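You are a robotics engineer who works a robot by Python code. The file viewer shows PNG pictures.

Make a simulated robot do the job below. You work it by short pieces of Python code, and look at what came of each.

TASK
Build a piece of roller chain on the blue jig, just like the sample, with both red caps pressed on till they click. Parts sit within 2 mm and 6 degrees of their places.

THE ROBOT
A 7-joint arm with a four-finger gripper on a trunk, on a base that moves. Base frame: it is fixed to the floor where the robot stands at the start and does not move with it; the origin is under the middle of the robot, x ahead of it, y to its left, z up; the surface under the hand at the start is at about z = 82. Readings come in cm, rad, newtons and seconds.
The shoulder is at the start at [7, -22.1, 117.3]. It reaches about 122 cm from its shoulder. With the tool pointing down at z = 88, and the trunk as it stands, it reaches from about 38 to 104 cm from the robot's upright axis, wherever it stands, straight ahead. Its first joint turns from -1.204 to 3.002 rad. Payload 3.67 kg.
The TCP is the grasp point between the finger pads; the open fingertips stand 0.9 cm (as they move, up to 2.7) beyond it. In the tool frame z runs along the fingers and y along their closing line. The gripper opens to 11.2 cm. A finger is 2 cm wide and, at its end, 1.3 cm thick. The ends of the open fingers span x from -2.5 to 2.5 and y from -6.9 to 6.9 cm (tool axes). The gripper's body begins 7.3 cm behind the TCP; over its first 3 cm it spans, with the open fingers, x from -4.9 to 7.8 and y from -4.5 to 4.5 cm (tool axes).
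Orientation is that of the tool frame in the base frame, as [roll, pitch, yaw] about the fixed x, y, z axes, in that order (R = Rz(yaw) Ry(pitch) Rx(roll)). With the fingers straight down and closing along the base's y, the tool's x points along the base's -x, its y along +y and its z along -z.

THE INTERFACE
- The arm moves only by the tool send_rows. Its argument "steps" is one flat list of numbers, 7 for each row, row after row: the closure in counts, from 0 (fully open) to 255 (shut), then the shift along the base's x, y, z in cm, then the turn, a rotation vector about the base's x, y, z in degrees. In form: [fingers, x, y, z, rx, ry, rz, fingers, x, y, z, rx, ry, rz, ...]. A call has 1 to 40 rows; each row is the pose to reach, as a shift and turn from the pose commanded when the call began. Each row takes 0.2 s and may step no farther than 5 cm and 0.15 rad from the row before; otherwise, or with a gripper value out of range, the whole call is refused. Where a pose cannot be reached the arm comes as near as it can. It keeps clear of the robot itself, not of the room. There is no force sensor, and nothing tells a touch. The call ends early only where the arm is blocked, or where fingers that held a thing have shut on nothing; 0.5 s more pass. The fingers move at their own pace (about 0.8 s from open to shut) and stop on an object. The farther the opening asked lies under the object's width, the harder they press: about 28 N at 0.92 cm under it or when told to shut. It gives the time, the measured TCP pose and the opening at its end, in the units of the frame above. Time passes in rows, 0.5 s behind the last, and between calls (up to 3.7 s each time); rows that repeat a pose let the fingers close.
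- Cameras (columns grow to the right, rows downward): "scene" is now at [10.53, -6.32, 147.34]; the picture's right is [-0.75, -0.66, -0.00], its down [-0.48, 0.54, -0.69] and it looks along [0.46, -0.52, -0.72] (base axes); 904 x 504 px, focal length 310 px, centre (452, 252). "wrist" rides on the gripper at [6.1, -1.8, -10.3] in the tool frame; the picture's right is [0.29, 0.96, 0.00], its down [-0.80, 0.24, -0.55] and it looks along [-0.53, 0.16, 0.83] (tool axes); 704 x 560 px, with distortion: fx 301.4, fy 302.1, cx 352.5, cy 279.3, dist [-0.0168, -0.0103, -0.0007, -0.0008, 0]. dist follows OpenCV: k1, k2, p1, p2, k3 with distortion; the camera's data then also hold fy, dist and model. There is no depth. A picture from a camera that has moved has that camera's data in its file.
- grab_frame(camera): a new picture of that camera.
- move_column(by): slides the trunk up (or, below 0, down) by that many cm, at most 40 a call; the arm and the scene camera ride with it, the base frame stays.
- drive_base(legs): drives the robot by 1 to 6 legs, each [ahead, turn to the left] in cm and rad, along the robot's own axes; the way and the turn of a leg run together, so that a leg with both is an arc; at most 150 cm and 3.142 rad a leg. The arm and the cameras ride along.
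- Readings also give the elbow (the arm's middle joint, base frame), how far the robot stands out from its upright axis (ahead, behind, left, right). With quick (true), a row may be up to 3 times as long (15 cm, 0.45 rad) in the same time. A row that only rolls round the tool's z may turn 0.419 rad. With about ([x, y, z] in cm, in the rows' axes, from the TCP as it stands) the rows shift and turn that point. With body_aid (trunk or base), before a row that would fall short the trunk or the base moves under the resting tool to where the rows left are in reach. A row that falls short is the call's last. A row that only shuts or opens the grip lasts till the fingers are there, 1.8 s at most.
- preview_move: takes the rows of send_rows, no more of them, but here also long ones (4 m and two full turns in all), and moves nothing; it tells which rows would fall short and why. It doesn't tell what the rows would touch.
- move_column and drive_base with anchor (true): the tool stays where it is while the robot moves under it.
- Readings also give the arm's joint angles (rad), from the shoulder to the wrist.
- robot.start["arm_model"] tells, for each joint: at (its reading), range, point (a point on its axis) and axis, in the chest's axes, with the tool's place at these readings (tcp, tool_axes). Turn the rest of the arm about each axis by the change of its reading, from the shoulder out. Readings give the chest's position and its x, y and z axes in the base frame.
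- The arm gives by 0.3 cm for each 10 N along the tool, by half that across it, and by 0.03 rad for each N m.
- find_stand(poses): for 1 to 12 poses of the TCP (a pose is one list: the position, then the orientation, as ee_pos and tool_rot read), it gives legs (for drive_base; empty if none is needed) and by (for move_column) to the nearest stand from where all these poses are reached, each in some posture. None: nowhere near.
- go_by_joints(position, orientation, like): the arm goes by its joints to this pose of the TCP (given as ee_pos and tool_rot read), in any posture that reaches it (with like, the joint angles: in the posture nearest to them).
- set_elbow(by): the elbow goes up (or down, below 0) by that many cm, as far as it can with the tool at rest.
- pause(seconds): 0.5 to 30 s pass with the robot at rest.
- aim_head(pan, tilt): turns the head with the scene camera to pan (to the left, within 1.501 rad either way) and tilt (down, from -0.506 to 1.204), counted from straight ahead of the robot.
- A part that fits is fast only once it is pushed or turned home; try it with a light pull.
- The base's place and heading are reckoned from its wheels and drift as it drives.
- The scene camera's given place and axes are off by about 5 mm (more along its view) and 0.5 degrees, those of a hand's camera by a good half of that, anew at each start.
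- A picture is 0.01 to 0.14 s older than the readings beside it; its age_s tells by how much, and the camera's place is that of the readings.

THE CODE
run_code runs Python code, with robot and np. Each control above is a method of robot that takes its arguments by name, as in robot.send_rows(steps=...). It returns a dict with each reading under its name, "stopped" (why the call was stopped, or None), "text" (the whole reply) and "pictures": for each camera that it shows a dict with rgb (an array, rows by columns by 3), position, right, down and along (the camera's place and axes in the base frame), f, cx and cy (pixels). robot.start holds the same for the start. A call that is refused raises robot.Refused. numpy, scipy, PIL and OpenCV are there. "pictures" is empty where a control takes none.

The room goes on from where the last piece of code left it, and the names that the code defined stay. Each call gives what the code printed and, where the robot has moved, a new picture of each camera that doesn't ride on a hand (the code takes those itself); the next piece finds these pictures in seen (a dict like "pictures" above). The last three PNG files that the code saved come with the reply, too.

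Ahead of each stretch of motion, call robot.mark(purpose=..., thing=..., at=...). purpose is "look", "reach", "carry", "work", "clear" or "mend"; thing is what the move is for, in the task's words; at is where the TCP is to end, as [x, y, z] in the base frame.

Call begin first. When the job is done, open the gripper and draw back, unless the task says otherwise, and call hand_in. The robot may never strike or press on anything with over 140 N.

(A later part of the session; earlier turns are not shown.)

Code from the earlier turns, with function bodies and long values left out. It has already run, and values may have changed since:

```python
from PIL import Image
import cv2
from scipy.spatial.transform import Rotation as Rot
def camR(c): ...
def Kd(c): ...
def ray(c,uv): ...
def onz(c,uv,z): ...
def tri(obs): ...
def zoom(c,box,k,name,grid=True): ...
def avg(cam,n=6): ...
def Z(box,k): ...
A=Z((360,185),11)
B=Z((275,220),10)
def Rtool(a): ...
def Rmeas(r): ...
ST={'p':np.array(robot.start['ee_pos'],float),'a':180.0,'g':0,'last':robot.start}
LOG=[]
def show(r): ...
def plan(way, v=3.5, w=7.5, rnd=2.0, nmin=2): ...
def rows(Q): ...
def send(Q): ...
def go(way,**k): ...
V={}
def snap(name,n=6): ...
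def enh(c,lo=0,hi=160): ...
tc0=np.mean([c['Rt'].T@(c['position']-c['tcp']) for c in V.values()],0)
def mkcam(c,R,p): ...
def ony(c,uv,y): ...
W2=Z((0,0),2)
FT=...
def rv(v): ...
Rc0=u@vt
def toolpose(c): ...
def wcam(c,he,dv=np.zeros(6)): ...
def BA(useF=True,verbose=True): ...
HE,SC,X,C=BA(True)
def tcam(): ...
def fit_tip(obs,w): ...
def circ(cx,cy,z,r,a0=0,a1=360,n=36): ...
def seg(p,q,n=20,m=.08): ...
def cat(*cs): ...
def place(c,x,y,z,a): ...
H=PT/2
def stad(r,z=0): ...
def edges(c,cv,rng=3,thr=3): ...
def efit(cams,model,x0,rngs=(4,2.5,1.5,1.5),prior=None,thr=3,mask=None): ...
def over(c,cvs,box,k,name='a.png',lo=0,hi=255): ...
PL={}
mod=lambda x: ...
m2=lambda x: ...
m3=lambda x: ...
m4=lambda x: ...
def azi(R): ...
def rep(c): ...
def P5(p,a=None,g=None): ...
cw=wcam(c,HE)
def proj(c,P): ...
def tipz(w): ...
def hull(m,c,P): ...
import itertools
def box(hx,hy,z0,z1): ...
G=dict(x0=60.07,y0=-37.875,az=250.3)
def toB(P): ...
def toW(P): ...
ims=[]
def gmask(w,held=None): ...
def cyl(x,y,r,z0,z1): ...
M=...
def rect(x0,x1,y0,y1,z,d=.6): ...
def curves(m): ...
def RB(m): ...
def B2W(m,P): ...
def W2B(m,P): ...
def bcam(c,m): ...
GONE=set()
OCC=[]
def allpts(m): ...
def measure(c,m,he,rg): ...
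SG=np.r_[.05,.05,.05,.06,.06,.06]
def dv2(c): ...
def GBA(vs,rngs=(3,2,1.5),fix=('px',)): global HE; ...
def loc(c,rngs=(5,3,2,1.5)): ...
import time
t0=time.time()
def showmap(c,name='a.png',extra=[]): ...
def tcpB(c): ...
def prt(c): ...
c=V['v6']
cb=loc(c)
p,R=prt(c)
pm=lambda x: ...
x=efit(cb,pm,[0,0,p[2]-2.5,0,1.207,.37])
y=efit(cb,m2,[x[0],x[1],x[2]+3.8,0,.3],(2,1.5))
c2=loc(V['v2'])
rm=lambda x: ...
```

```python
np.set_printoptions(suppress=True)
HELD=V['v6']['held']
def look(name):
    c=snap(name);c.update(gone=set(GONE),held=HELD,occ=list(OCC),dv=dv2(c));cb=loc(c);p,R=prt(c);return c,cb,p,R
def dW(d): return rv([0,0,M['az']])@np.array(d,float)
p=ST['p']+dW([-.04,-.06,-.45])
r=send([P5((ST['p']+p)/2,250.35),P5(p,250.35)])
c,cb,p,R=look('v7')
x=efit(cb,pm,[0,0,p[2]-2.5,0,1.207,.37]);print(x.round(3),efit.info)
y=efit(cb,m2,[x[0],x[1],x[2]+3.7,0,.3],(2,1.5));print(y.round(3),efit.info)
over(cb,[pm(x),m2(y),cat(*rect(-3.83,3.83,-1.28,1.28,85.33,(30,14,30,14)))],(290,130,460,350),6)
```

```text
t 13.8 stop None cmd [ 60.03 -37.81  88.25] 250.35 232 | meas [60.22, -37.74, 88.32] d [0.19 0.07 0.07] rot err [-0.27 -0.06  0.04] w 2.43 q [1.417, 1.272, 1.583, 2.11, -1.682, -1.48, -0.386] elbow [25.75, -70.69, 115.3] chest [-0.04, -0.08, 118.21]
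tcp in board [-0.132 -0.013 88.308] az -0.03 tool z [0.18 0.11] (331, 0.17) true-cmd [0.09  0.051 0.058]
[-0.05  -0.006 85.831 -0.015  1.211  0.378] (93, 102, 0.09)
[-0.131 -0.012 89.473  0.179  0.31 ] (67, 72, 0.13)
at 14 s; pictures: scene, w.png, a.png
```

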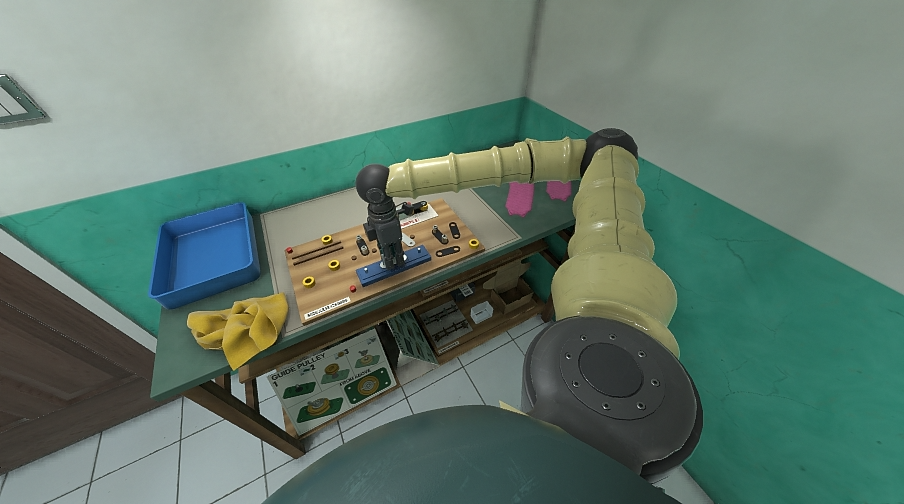

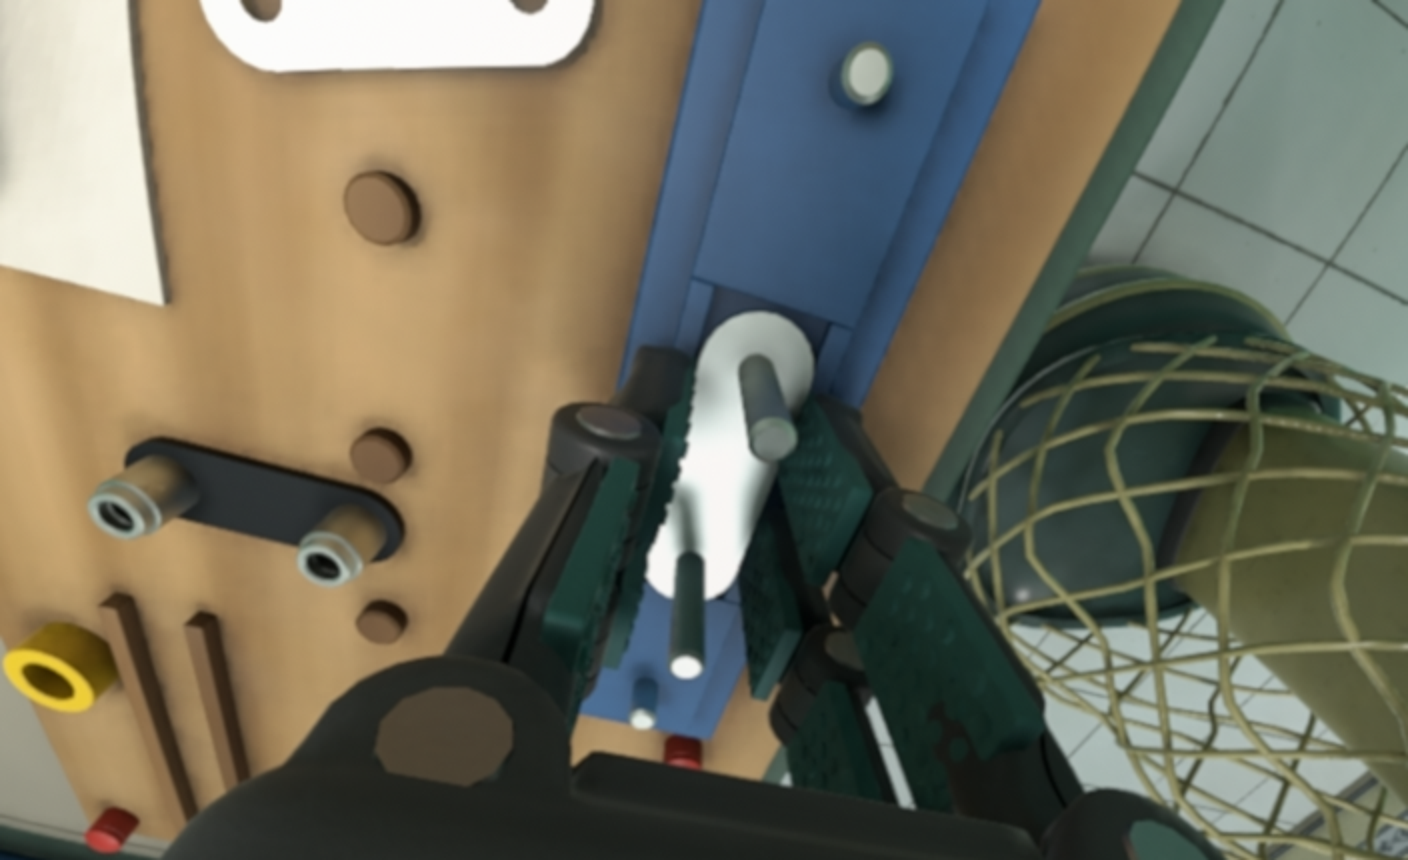

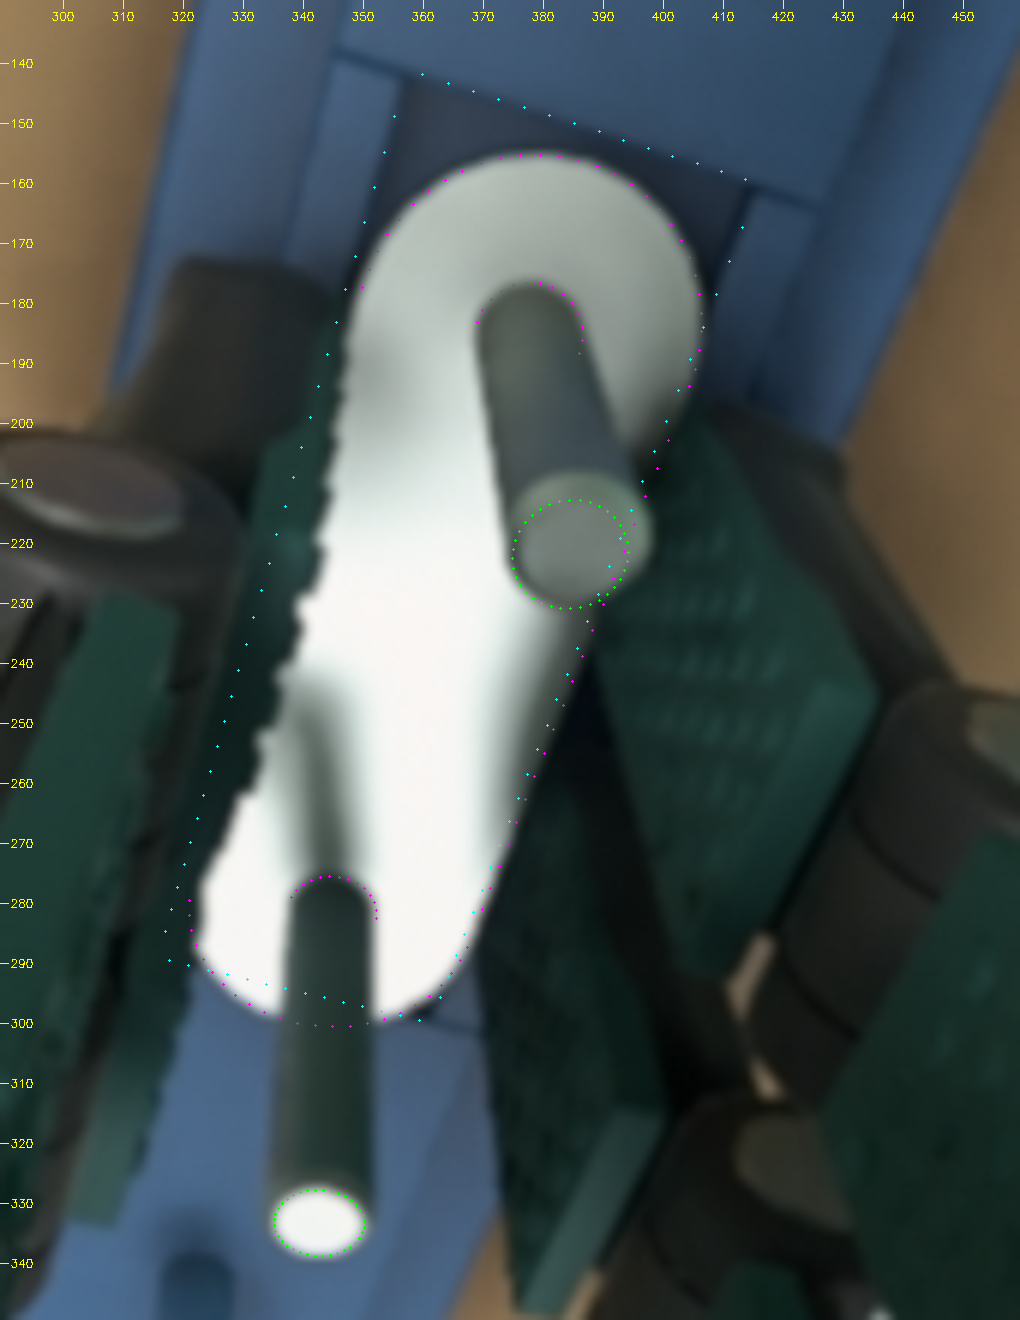

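```python
r=send([P5(ST['p']+dW([.07,.01,-.14]))])
c,cb,p,R=look('v8')
x=efit(cb,pm,[0,0,p[2]-2.5,0,1.207,.37]);print(x.round(3),efit.info)
y=efit(cb,m2,[x[0],x[1],x[2]+3.7,0,.3],(2,1.5));print(y.round(3),efit.info)
```

```text
t 14.4 stop None cmd [ 60.01 -37.88  88.11] 250.35 232 | meas [60.03, -37.91, 88.25] d [ 0.02 -0.03  0.14] rot err [-0.21 -0.08  0.04] w 2.43 q [1.417, 1.276, 1.581, 2.11, -1.682, -1.478, -0.387] elbow [25.14, -71.05, 115.39] chest [-0.06, -0.08, 118.21]
tcp in board [ 0.023 -0.031 88.257] az -0.06 tool z [0.13 0.14] (335, 0.18) true-cmd [ 0.035 -0.021  0.147]
[ 0.105 -0.021 85.787 -0.041  1.21   0.378] (93, 102, 0.11)
[ 0.031 -0.023 89.431  0.291  0.308] (64, 72, 0.13)
at 14 s; pictures: scene, w.png
```

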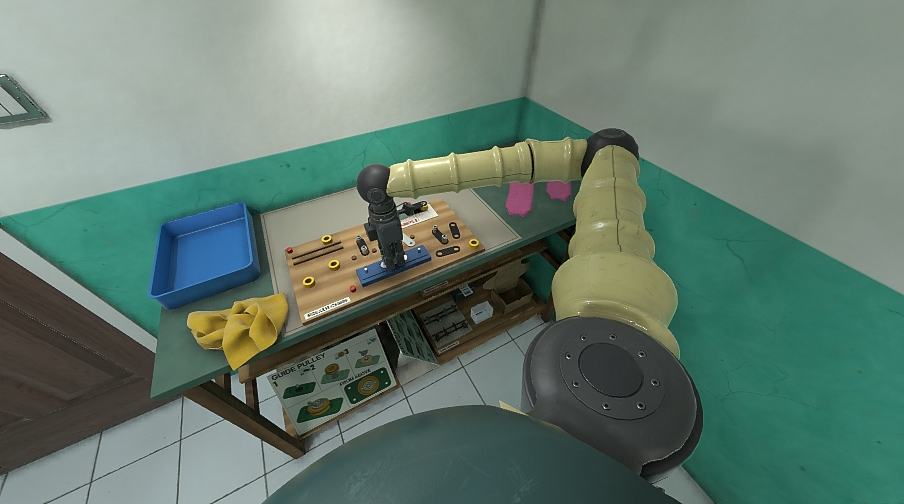

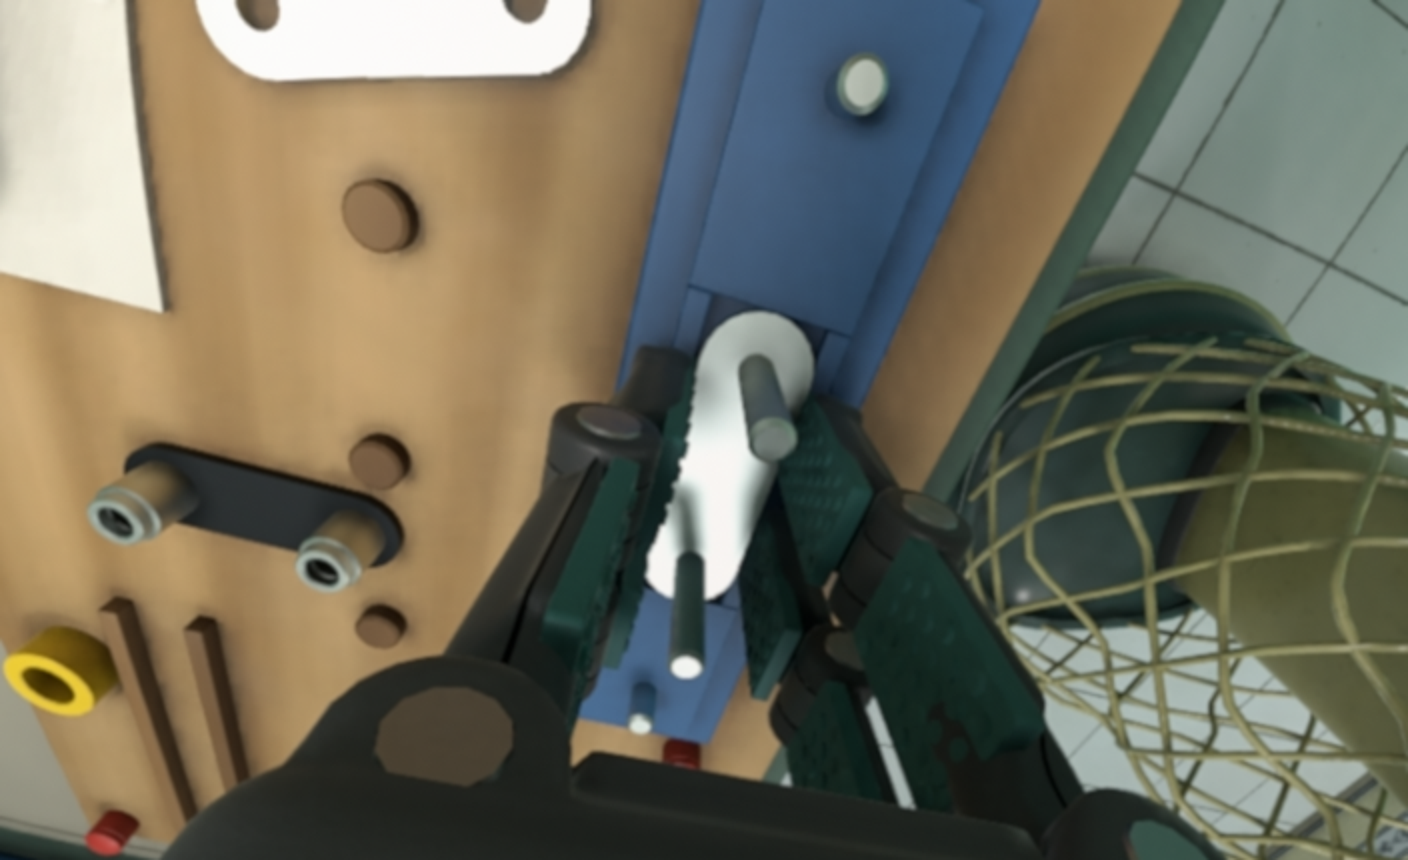

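```python
r=send([P5(ST['p']+dW([-.06,.01,0]))])
c,cb,p,R=look('v9')
x=efit(cb,pm,[0,0,p[2]-2.5,0,1.207,.37]);print(x.round(3),efit.info)
y=efit(cb,m2,[x[0],x[1],x[2]+3.7,0,.3],(2,1.5));print(y.round(3),efit.info)
```

```text
t 14.6 stop None cmd [ 60.04 -37.83  88.11] 250.35 232 | meas [60.03, -37.9, 88.25] d [-0.01 -0.07  0.14] rot err [-0.21 -0.08  0.04] w 2.43 q [1.417, 1.276, 1.581, 2.11, -1.682, -1.478, -0.389] elbow [25.14, -71.05, 115.39] chest [-0.04, -0.07, 118.21]
tcp in board [ 0.019 -0.032 88.253] az -0.05 tool z [0.12 0.12] (336, 0.18) true-cmd [ 0.006 -0.069  0.143]
[ 0.099 -0.023 85.78  -0.041  1.211  0.378] (93, 102, 0.09)
[ 0.024 -0.026 89.424  0.242  0.31 ] (66, 72, 0.14)
at 15 s; pictures: scene, w.png
```

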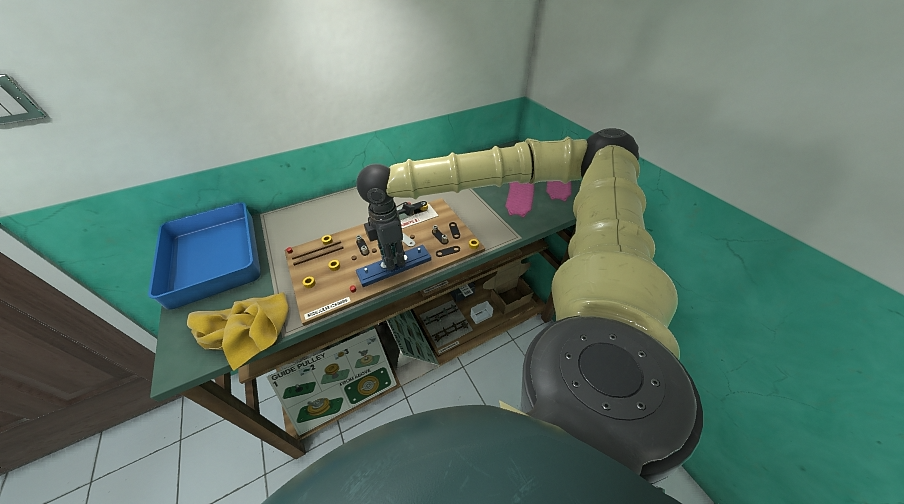

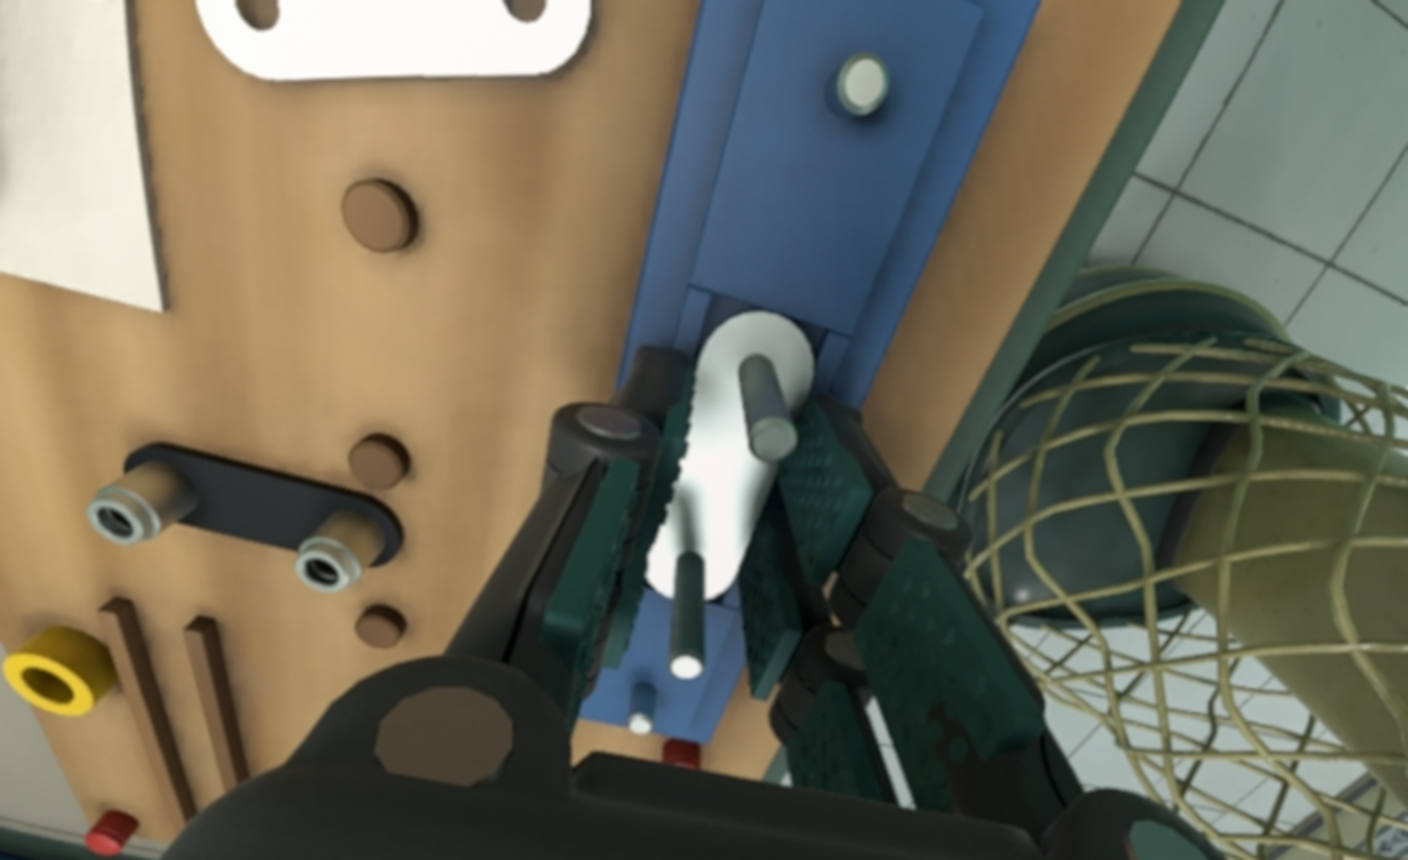

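```python
print(r['text'])
r=send([P5(ST['p']+dW([-.06,.01,.08]))])
c,cb,p,R=look('v10')
x=efit(cb,pm,[0,0,p[2]-2.5,0,1.207,.37]);print(x.round(3),efit.info)
y=efit(cb,m2,[x[0],x[1],x[2]+3.7,0,.3],(2,1.5));print(y.round(3),efit.info)
```

```text
time: 14.6
ee_pos: [60.03, -37.9, 88.25]
tool_rot: [-3.139, -0.003, -1.913]
gripper_width: 2.43
joint angles: [1.417, 1.276, 1.581, 2.11, -1.682, -1.478, -0.389]
elbow: [25.14, -71.05, 115.39]
joints allow a turn about the tool's z of: [3.316, -2.618]
trunk travel left (down, up): [-62.6, 21.4]
robot x, y, heading: [0.12, 0.16, 0.003]
stands out: [65.8, 28.0, 30.0, 79.2]
chest position: [-0.04, -0.07, 118.21]
chest axes: [[1.0, 0.0, -0.0002], [0.0, 1.0, 0.0007], [0.0002, -0.0007, 1.0]]
head pan, tilt: [-0.843, 0.803]
t 15.1 stop None cmd [ 60.07 -37.78  88.19] 250.35 232 | meas [59.99, -37.62, 88.23] d [-0.08  0.16  0.04] rot err [-0.27 -0.06  0.04] w 2.43 q [1.419, 1.272, 1.58, 2.112, -1.682, -1.48, -0.384] elbow [25.98, -70.89, 115.28] chest [-0.03, -0.07, 118.21]
tcp in board [-0.216 -0.072 88.275] az -0.03 tool z [0.16 0.1 ] (321, 0.16) true-cmd [0.018 0.113 0.085]
[-0.134 -0.065 85.802 -0.024  1.21   0.377] (93, 102, 0.08)
[-0.212 -0.066 89.444  0.256  0.309] (67, 72, 0.14)
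at 15 s; pictures: scene, w.png
```

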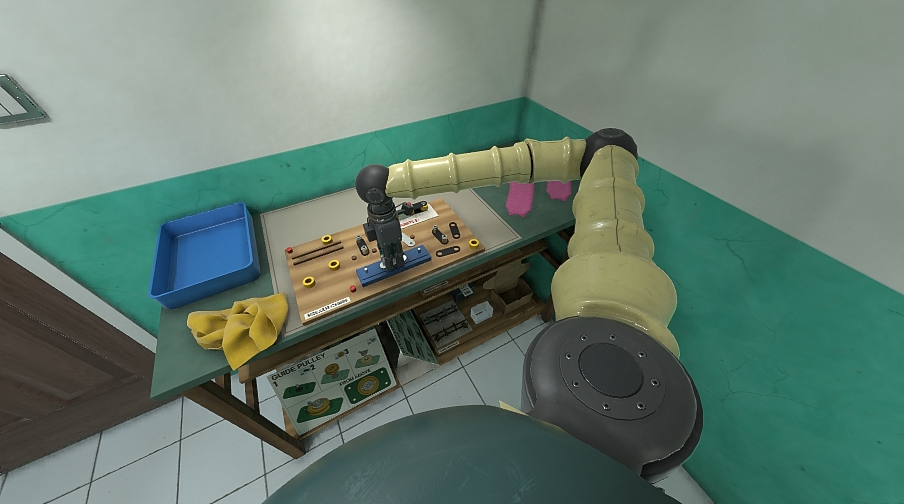

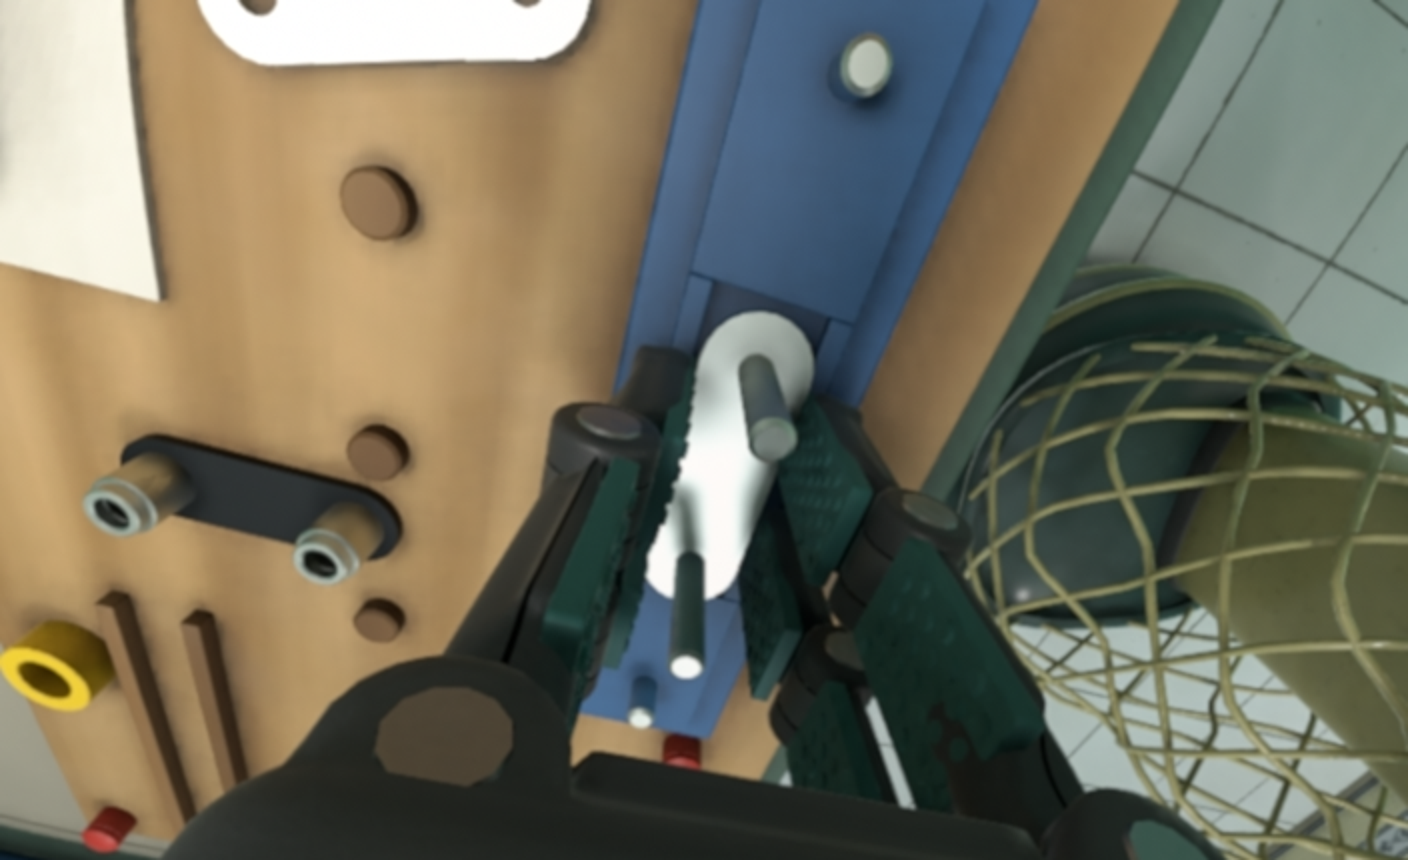

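```python
g=robot.grab_frame(camera='wrist');print(g['text'])
c,cb,p,R=look('v11')
x=efit(cb,pm,[0,0,p[2]-2.5,0,1.207,.37]);print(x.round(3),efit.info)
AM=robot.start['arm_model']
def fk(q):
    T=np.eye(4);Js=[]
    for i in range(7):
        a=np.array(AM['axis'][i],float);a/=np.linalg.norm(a);pt=np.array(AM['point'][i]);Js.append((T[:3,:3]@a,T[:3,:3]@pt+T[:3,3]))
        R=Rot.from_rotvec(a*(q[i]-AM['at'][i])).as_matrix();Ti=np.eye(4);Ti[:3,:3]=R;Ti[:3,3]=pt-R@pt;T=T@Ti
    p=T[:3,:3]@AM['tcp']+T[:3,3];J=np.array([np.r_[np.cross(a,p-o),a] for a,o in Js]).T
    return p,T[:3,:3]@np.array(AM['tool_axes']).T,J
for q,r_ in LOG:
    p_,R_,J=fk(r_['joint angles']);print(r_['time'],(np.array(r_['chest axes']).T@p_+r_['chest position']-q[:3]).round(2),(r_['ee_pos']-q[:3]).round(2))
print(J.round(2))
```

```text
taken
tcp in board [-0.217 -0.072 88.275] az -0.03 tool z [0.16 0.1 ] (319, 0.16) true-cmd [0.018 0.113 0.085]
[-0.134 -0.065 85.8   -0.023  1.21   0.377] (93, 102, 0.08)
2.8 [ 0.1  -0.17 -0.02] [ 0.18 -0.2   0.07]
4.7 [-0.24 -0.07  0.09] [-0.17 -0.05  0.05]
7.1 [0.12 0.13 0.12] [0.11 0.   0.09]
8.5 [0.07 0.27 0.06] [0.06 0.03 0.17]
10.3 [-0.08  0.19  0.32] [0.05 0.01 0.35]
13.2 [0.03 0.14 0.11] [ 0.05 -0.03 -0.  ]
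13.8 [0.01 0.22 0.15] [0.19 0.07 0.07]
14.4 [-0.08  0.08  0.22] [ 0.02 -0.03  0.14]
14.6 [-0.09  0.04  0.22] [-0.01 -0.07  0.14]
15.1 [-0.11  0.25  0.19] [-0.08  0.16  0.04]
[[ 29.82 -15.22  27.82 -32.81 -16.5   14.7   -0.  ]
 [  0.04 -56.91   6.35  37.93  14.64  16.57  -0.  ]
 [ 53.02   2.37  46.19   4.79  -0.07  -0.07   0.  ]
 [  0.    -0.15   0.29   0.14   0.66   0.75   0.  ]
 [ -1.    -0.    -0.96  -0.     0.74  -0.66  -0.  ]
 [  0.    -0.99  -0.04   0.99  -0.09   0.    -1.  ]]
at 15 s; pictures: w.png
```

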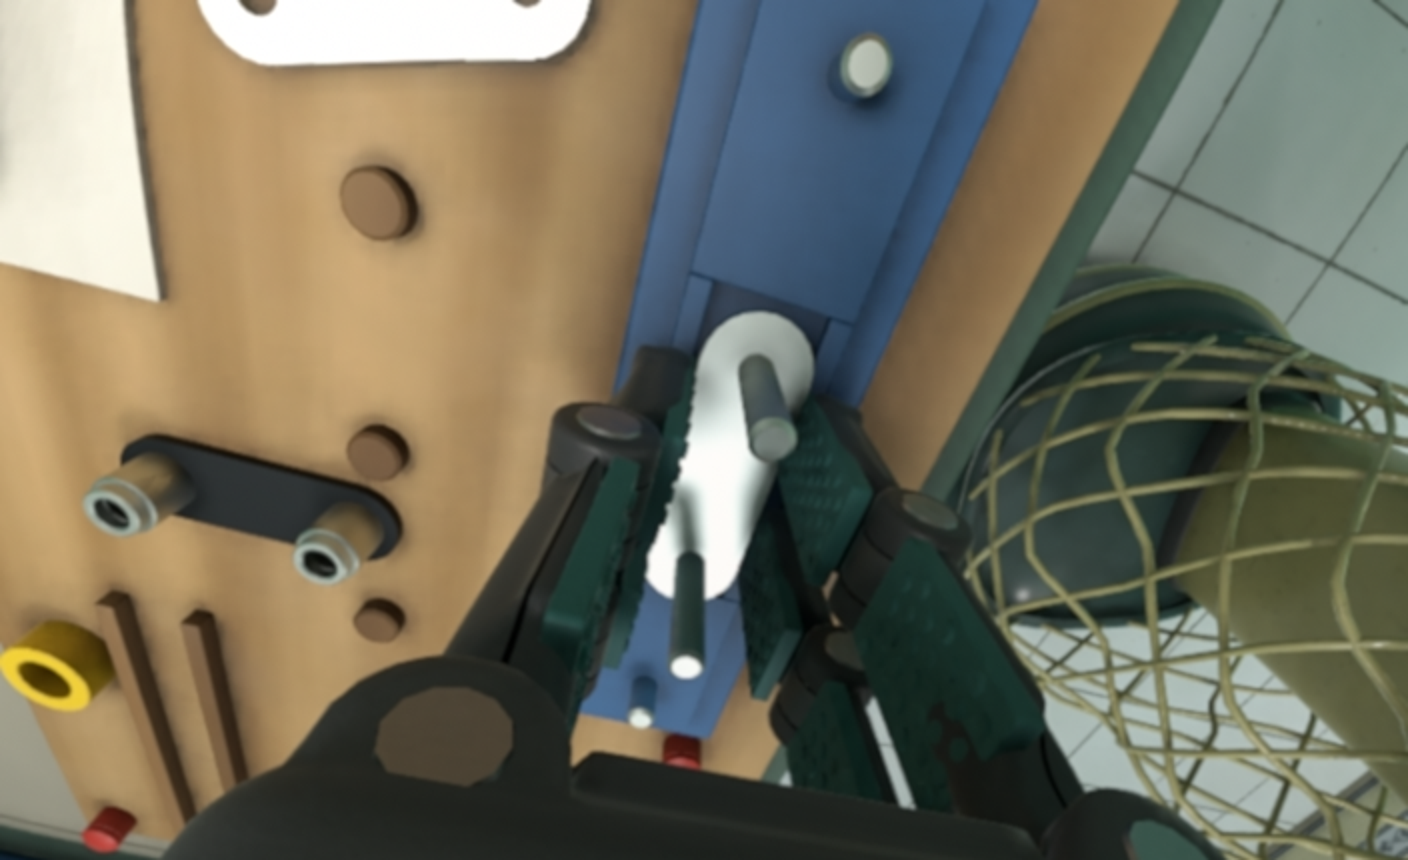

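```python
def nudge(d,da=0,fr=(.5,1,1),g=None):
    p0=ST['p'].copy();a0=ST['a'];return send([P5(p0+dW(d)*f,a0+da*f,g) for f in fr])
r=nudge([.06,.04,-.03])
c,cb,p,R=look('v12')
x=efit(cb,pm,[0,0,p[2]-2.5,0,1.207,.37]);print(x.round(3),efit.info)
import os
def nopic():
    for f in('w.png',):
        if os.path.exists(f):os.remove(f)
nopic()
```

```text
t 15.8 stop None cmd [ 60.09 -37.85  88.16] 250.35 232 | meas [60.19, -37.7, 88.18] d [0.1  0.15 0.02] rot err [-0.03 -0.09  0.04] w 2.43 q [1.419, 1.274, 1.58, 2.11, -1.682, -1.477, -0.386] elbow [25.36, -70.66, 115.4] chest [-0.05, -0.07, 118.21]
tcp in board [-0.158 -0.035 88.268] az -0.02 tool z [-0.01  0.08] (327, 0.18) true-cmd [0.016 0.115 0.108]
[-0.078 -0.026 85.81   0.025  1.209  0.378] (93, 102, 0.08)
at 16 s; pictures: scene
```

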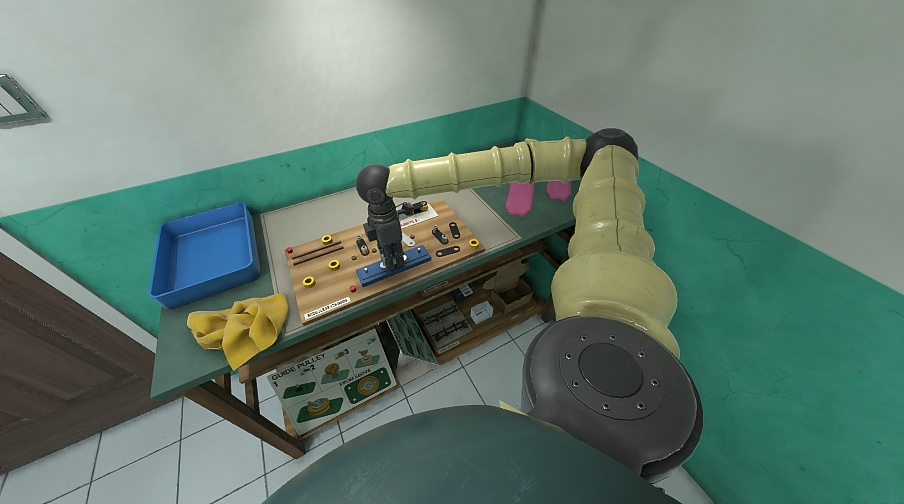

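```python
r=nudge([.055,.02,0])
c,cb,p,R=look('v13')
x=efit(cb,pm,[0,0,p[2]-2.5,0,1.207,.37]);print(x.round(3),efit.info)
nopic()
```

```text
t 16.5 stop None cmd [ 60.09 -37.9   88.16] 250.35 232 | meas [60.11, -37.74, 88.27] d [0.02 0.16 0.11] rot err [-0.14 -0.05  0.04] w 2.43 q [1.419, 1.274, 1.58, 2.11, -1.682, -1.478, -0.387] elbow [25.36, -70.66, 115.4] chest [-0.04, -0.08, 118.21]
tcp in board [-0.095  0.001 88.284] az -0.04 tool z [0.12 0.08] (335, 0.17) true-cmd [0.028 0.102 0.124]
[-0.014  0.008 85.812 -0.011  1.211  0.378] (93, 102, 0.09)
at 17 s; pictures: scene
```

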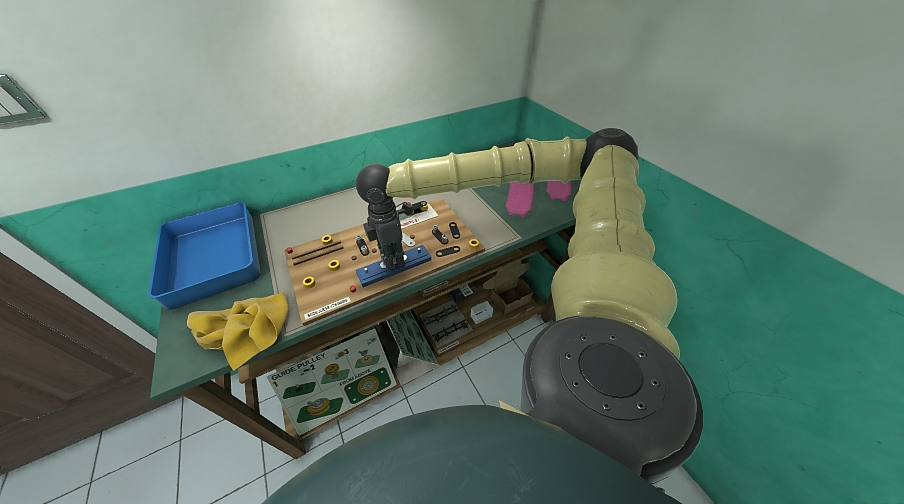

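```python
p=ST['p'].copy()
robot.mark(purpose='clear',thing='pin link on the blue jig',at=[p[0],p[1],93.0])
def release(g,z,g1=None):
    p=ST['p'].copy();pre=[P5(p,g=g if g1 is None else g1),P5(p,g=g)];g0=ST['g'];ST['g']=g
    Q=plan([((p[0],p[1],z),ST['a'],g)],v=2.5);return send(np.r_[pre,Q])
r=release(168,93,190);HELD=None
c,cb,p,R=look('v14')
pm2=lambda x:place(cat(stad(x[4]),circ(H,0,0,x[5],-80,80,14),circ(-H,0,0,x[5],-80,80,14)),*x[:4])
x=efit(cb,pm2,[0,0,85.3,0,1.207,.37]);print(x.round(3),efit.info)
y=efit(cb,m2,[x[0],x[1],x[2]+3.75,0,.3],(2,1.5));print(y.round(3),efit.info)
over(cb,[pm2(x),m2(y),cat(*rect(-3.83,3.83,-1.28,1.28,85.33,(30,14,30,14)))],(290,120,460,310),6)
```

```text
t 18.7 stop None cmd [ 60.09 -37.9   93.  ] 250.35 168 | meas [60.12, -37.73, 92.99] d [ 0.03  0.17 -0.01] rot err [-0.03 -0.09  0.04] w 3.75 q [1.456, 1.279, 1.639, 2.121, -1.625, -1.552, -0.387] elbow [25.51, -70.9, 116.13] chest [0.04, -0.03, 118.33]
tcp in board [-0.182 -0.019 93.06 ] az -0.02 tool z [0.01 0.07] (461, 0.18) true-cmd [0.036 0.19  0.06 ]
[-0.051  0.021 85.422 -0.065  1.218  0.381] (105, 108, 0.07)
[-0.017  0.03  89.176 -0.142  0.293] (72, 72, 0.18)
at 19 s; pictures: scene, w.png, a.png
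```

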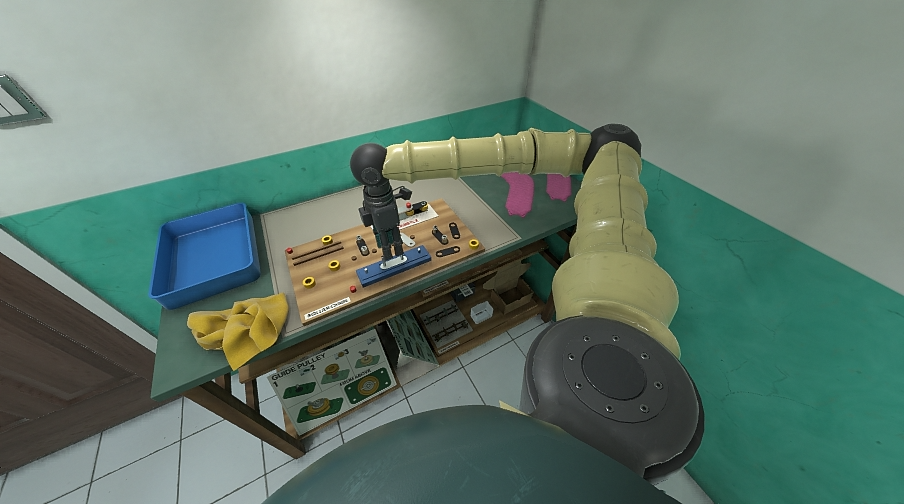

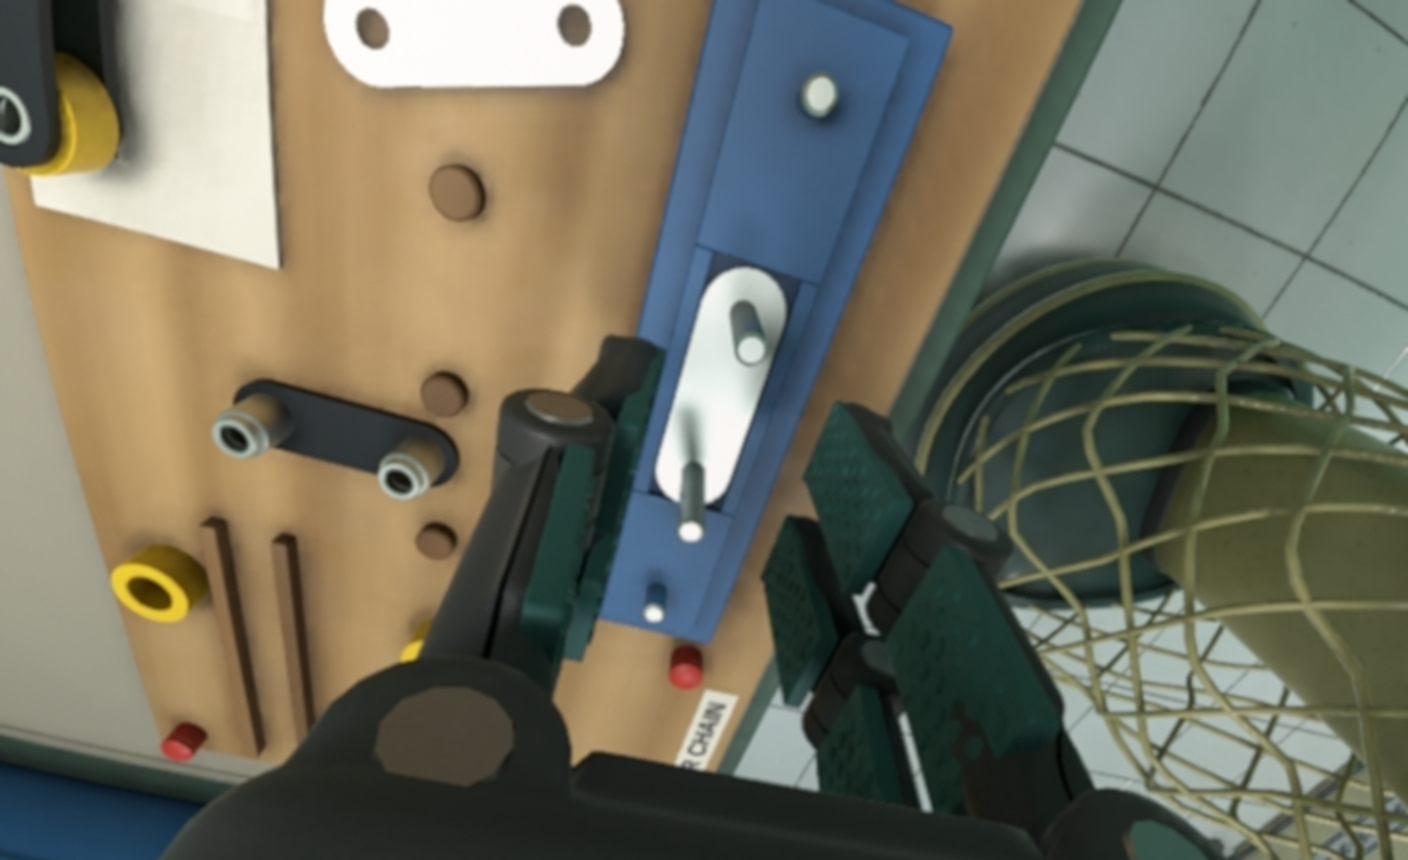

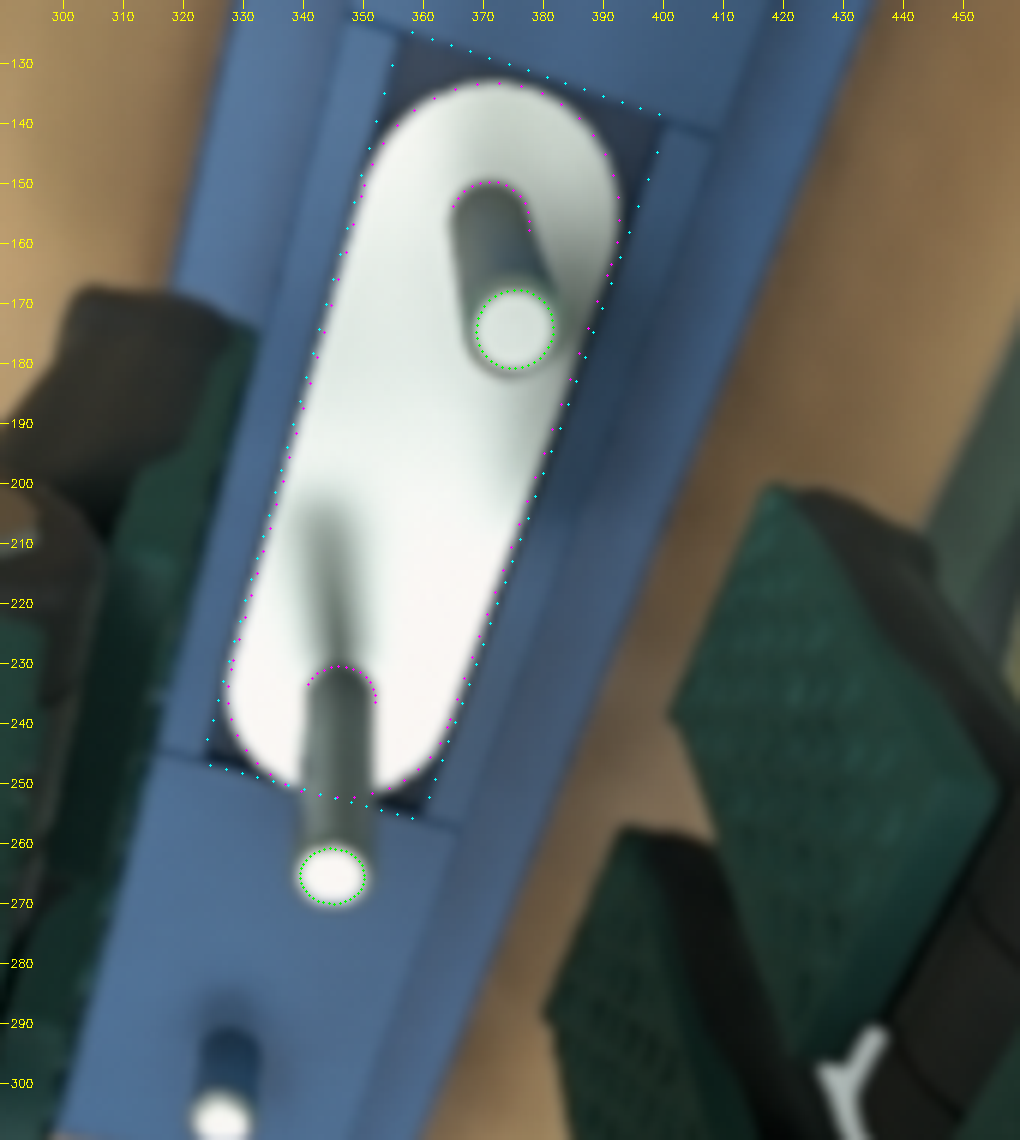

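```python
def Wp(x,y,z): return B2W(M,[x,y,z])
def AZ(a): return M['az']+a
OCC=[cyl(H,0,.4,85.4,89.2),cyl(-H,0,.4,85.4,89.2)]
t=Wp(M['blAx'],M['blAy'],86.3);a=AZ(M['blAa'])
robot.mark(purpose='reach',thing='first bush link (black plate with two bushes)',at=t.tolist())
r=go([((t[0],t[1],92.3),a,168),(t,a,168)],v=3,rnd=2)
c,cb,p,R=look('v15')
bm=lambda x:place(cat(circ(H,0,0,x[4]),circ(-H,0,0,x[4]),circ(H,0,0,x[5]),circ(-H,0,0,x[5])),*x[:4])
y=efit(cb,bm,[M['blAx'],M['blAy'],M['hz'],M['blAa'],.4,.62],(3,2,1.5));print(y.round(3),efit.info)
over(cb,[bm(y)],(290,130,460,350),6)
```

```text
t 22.4 stop None cmd [ 58.96 -54.92  86.3 ] 165.8 168 | meas [58.93, -54.98, 86.5] d [-0.03 -0.06  0.2 ] rot err [0.2  0.19 0.02] w 3.75 q [1.449, 1.478, 1.513, 1.951, -1.646, -1.41, 0.73] elbow [15.46, -73.76, 116.43] chest [-0.03, -0.1, 117.98]
tcp in board [16.445  4.711 86.399] az -84.71 tool z [-0.08 -0.29] (323, 0.32) true-cmd [ 0.044 -0.038  0.099]
[ 16.44    4.613  85.747 -84.824   0.438   0.641] (140, 144, 0.16)
at 22 s; pictures: scene, w.png, a.png
```

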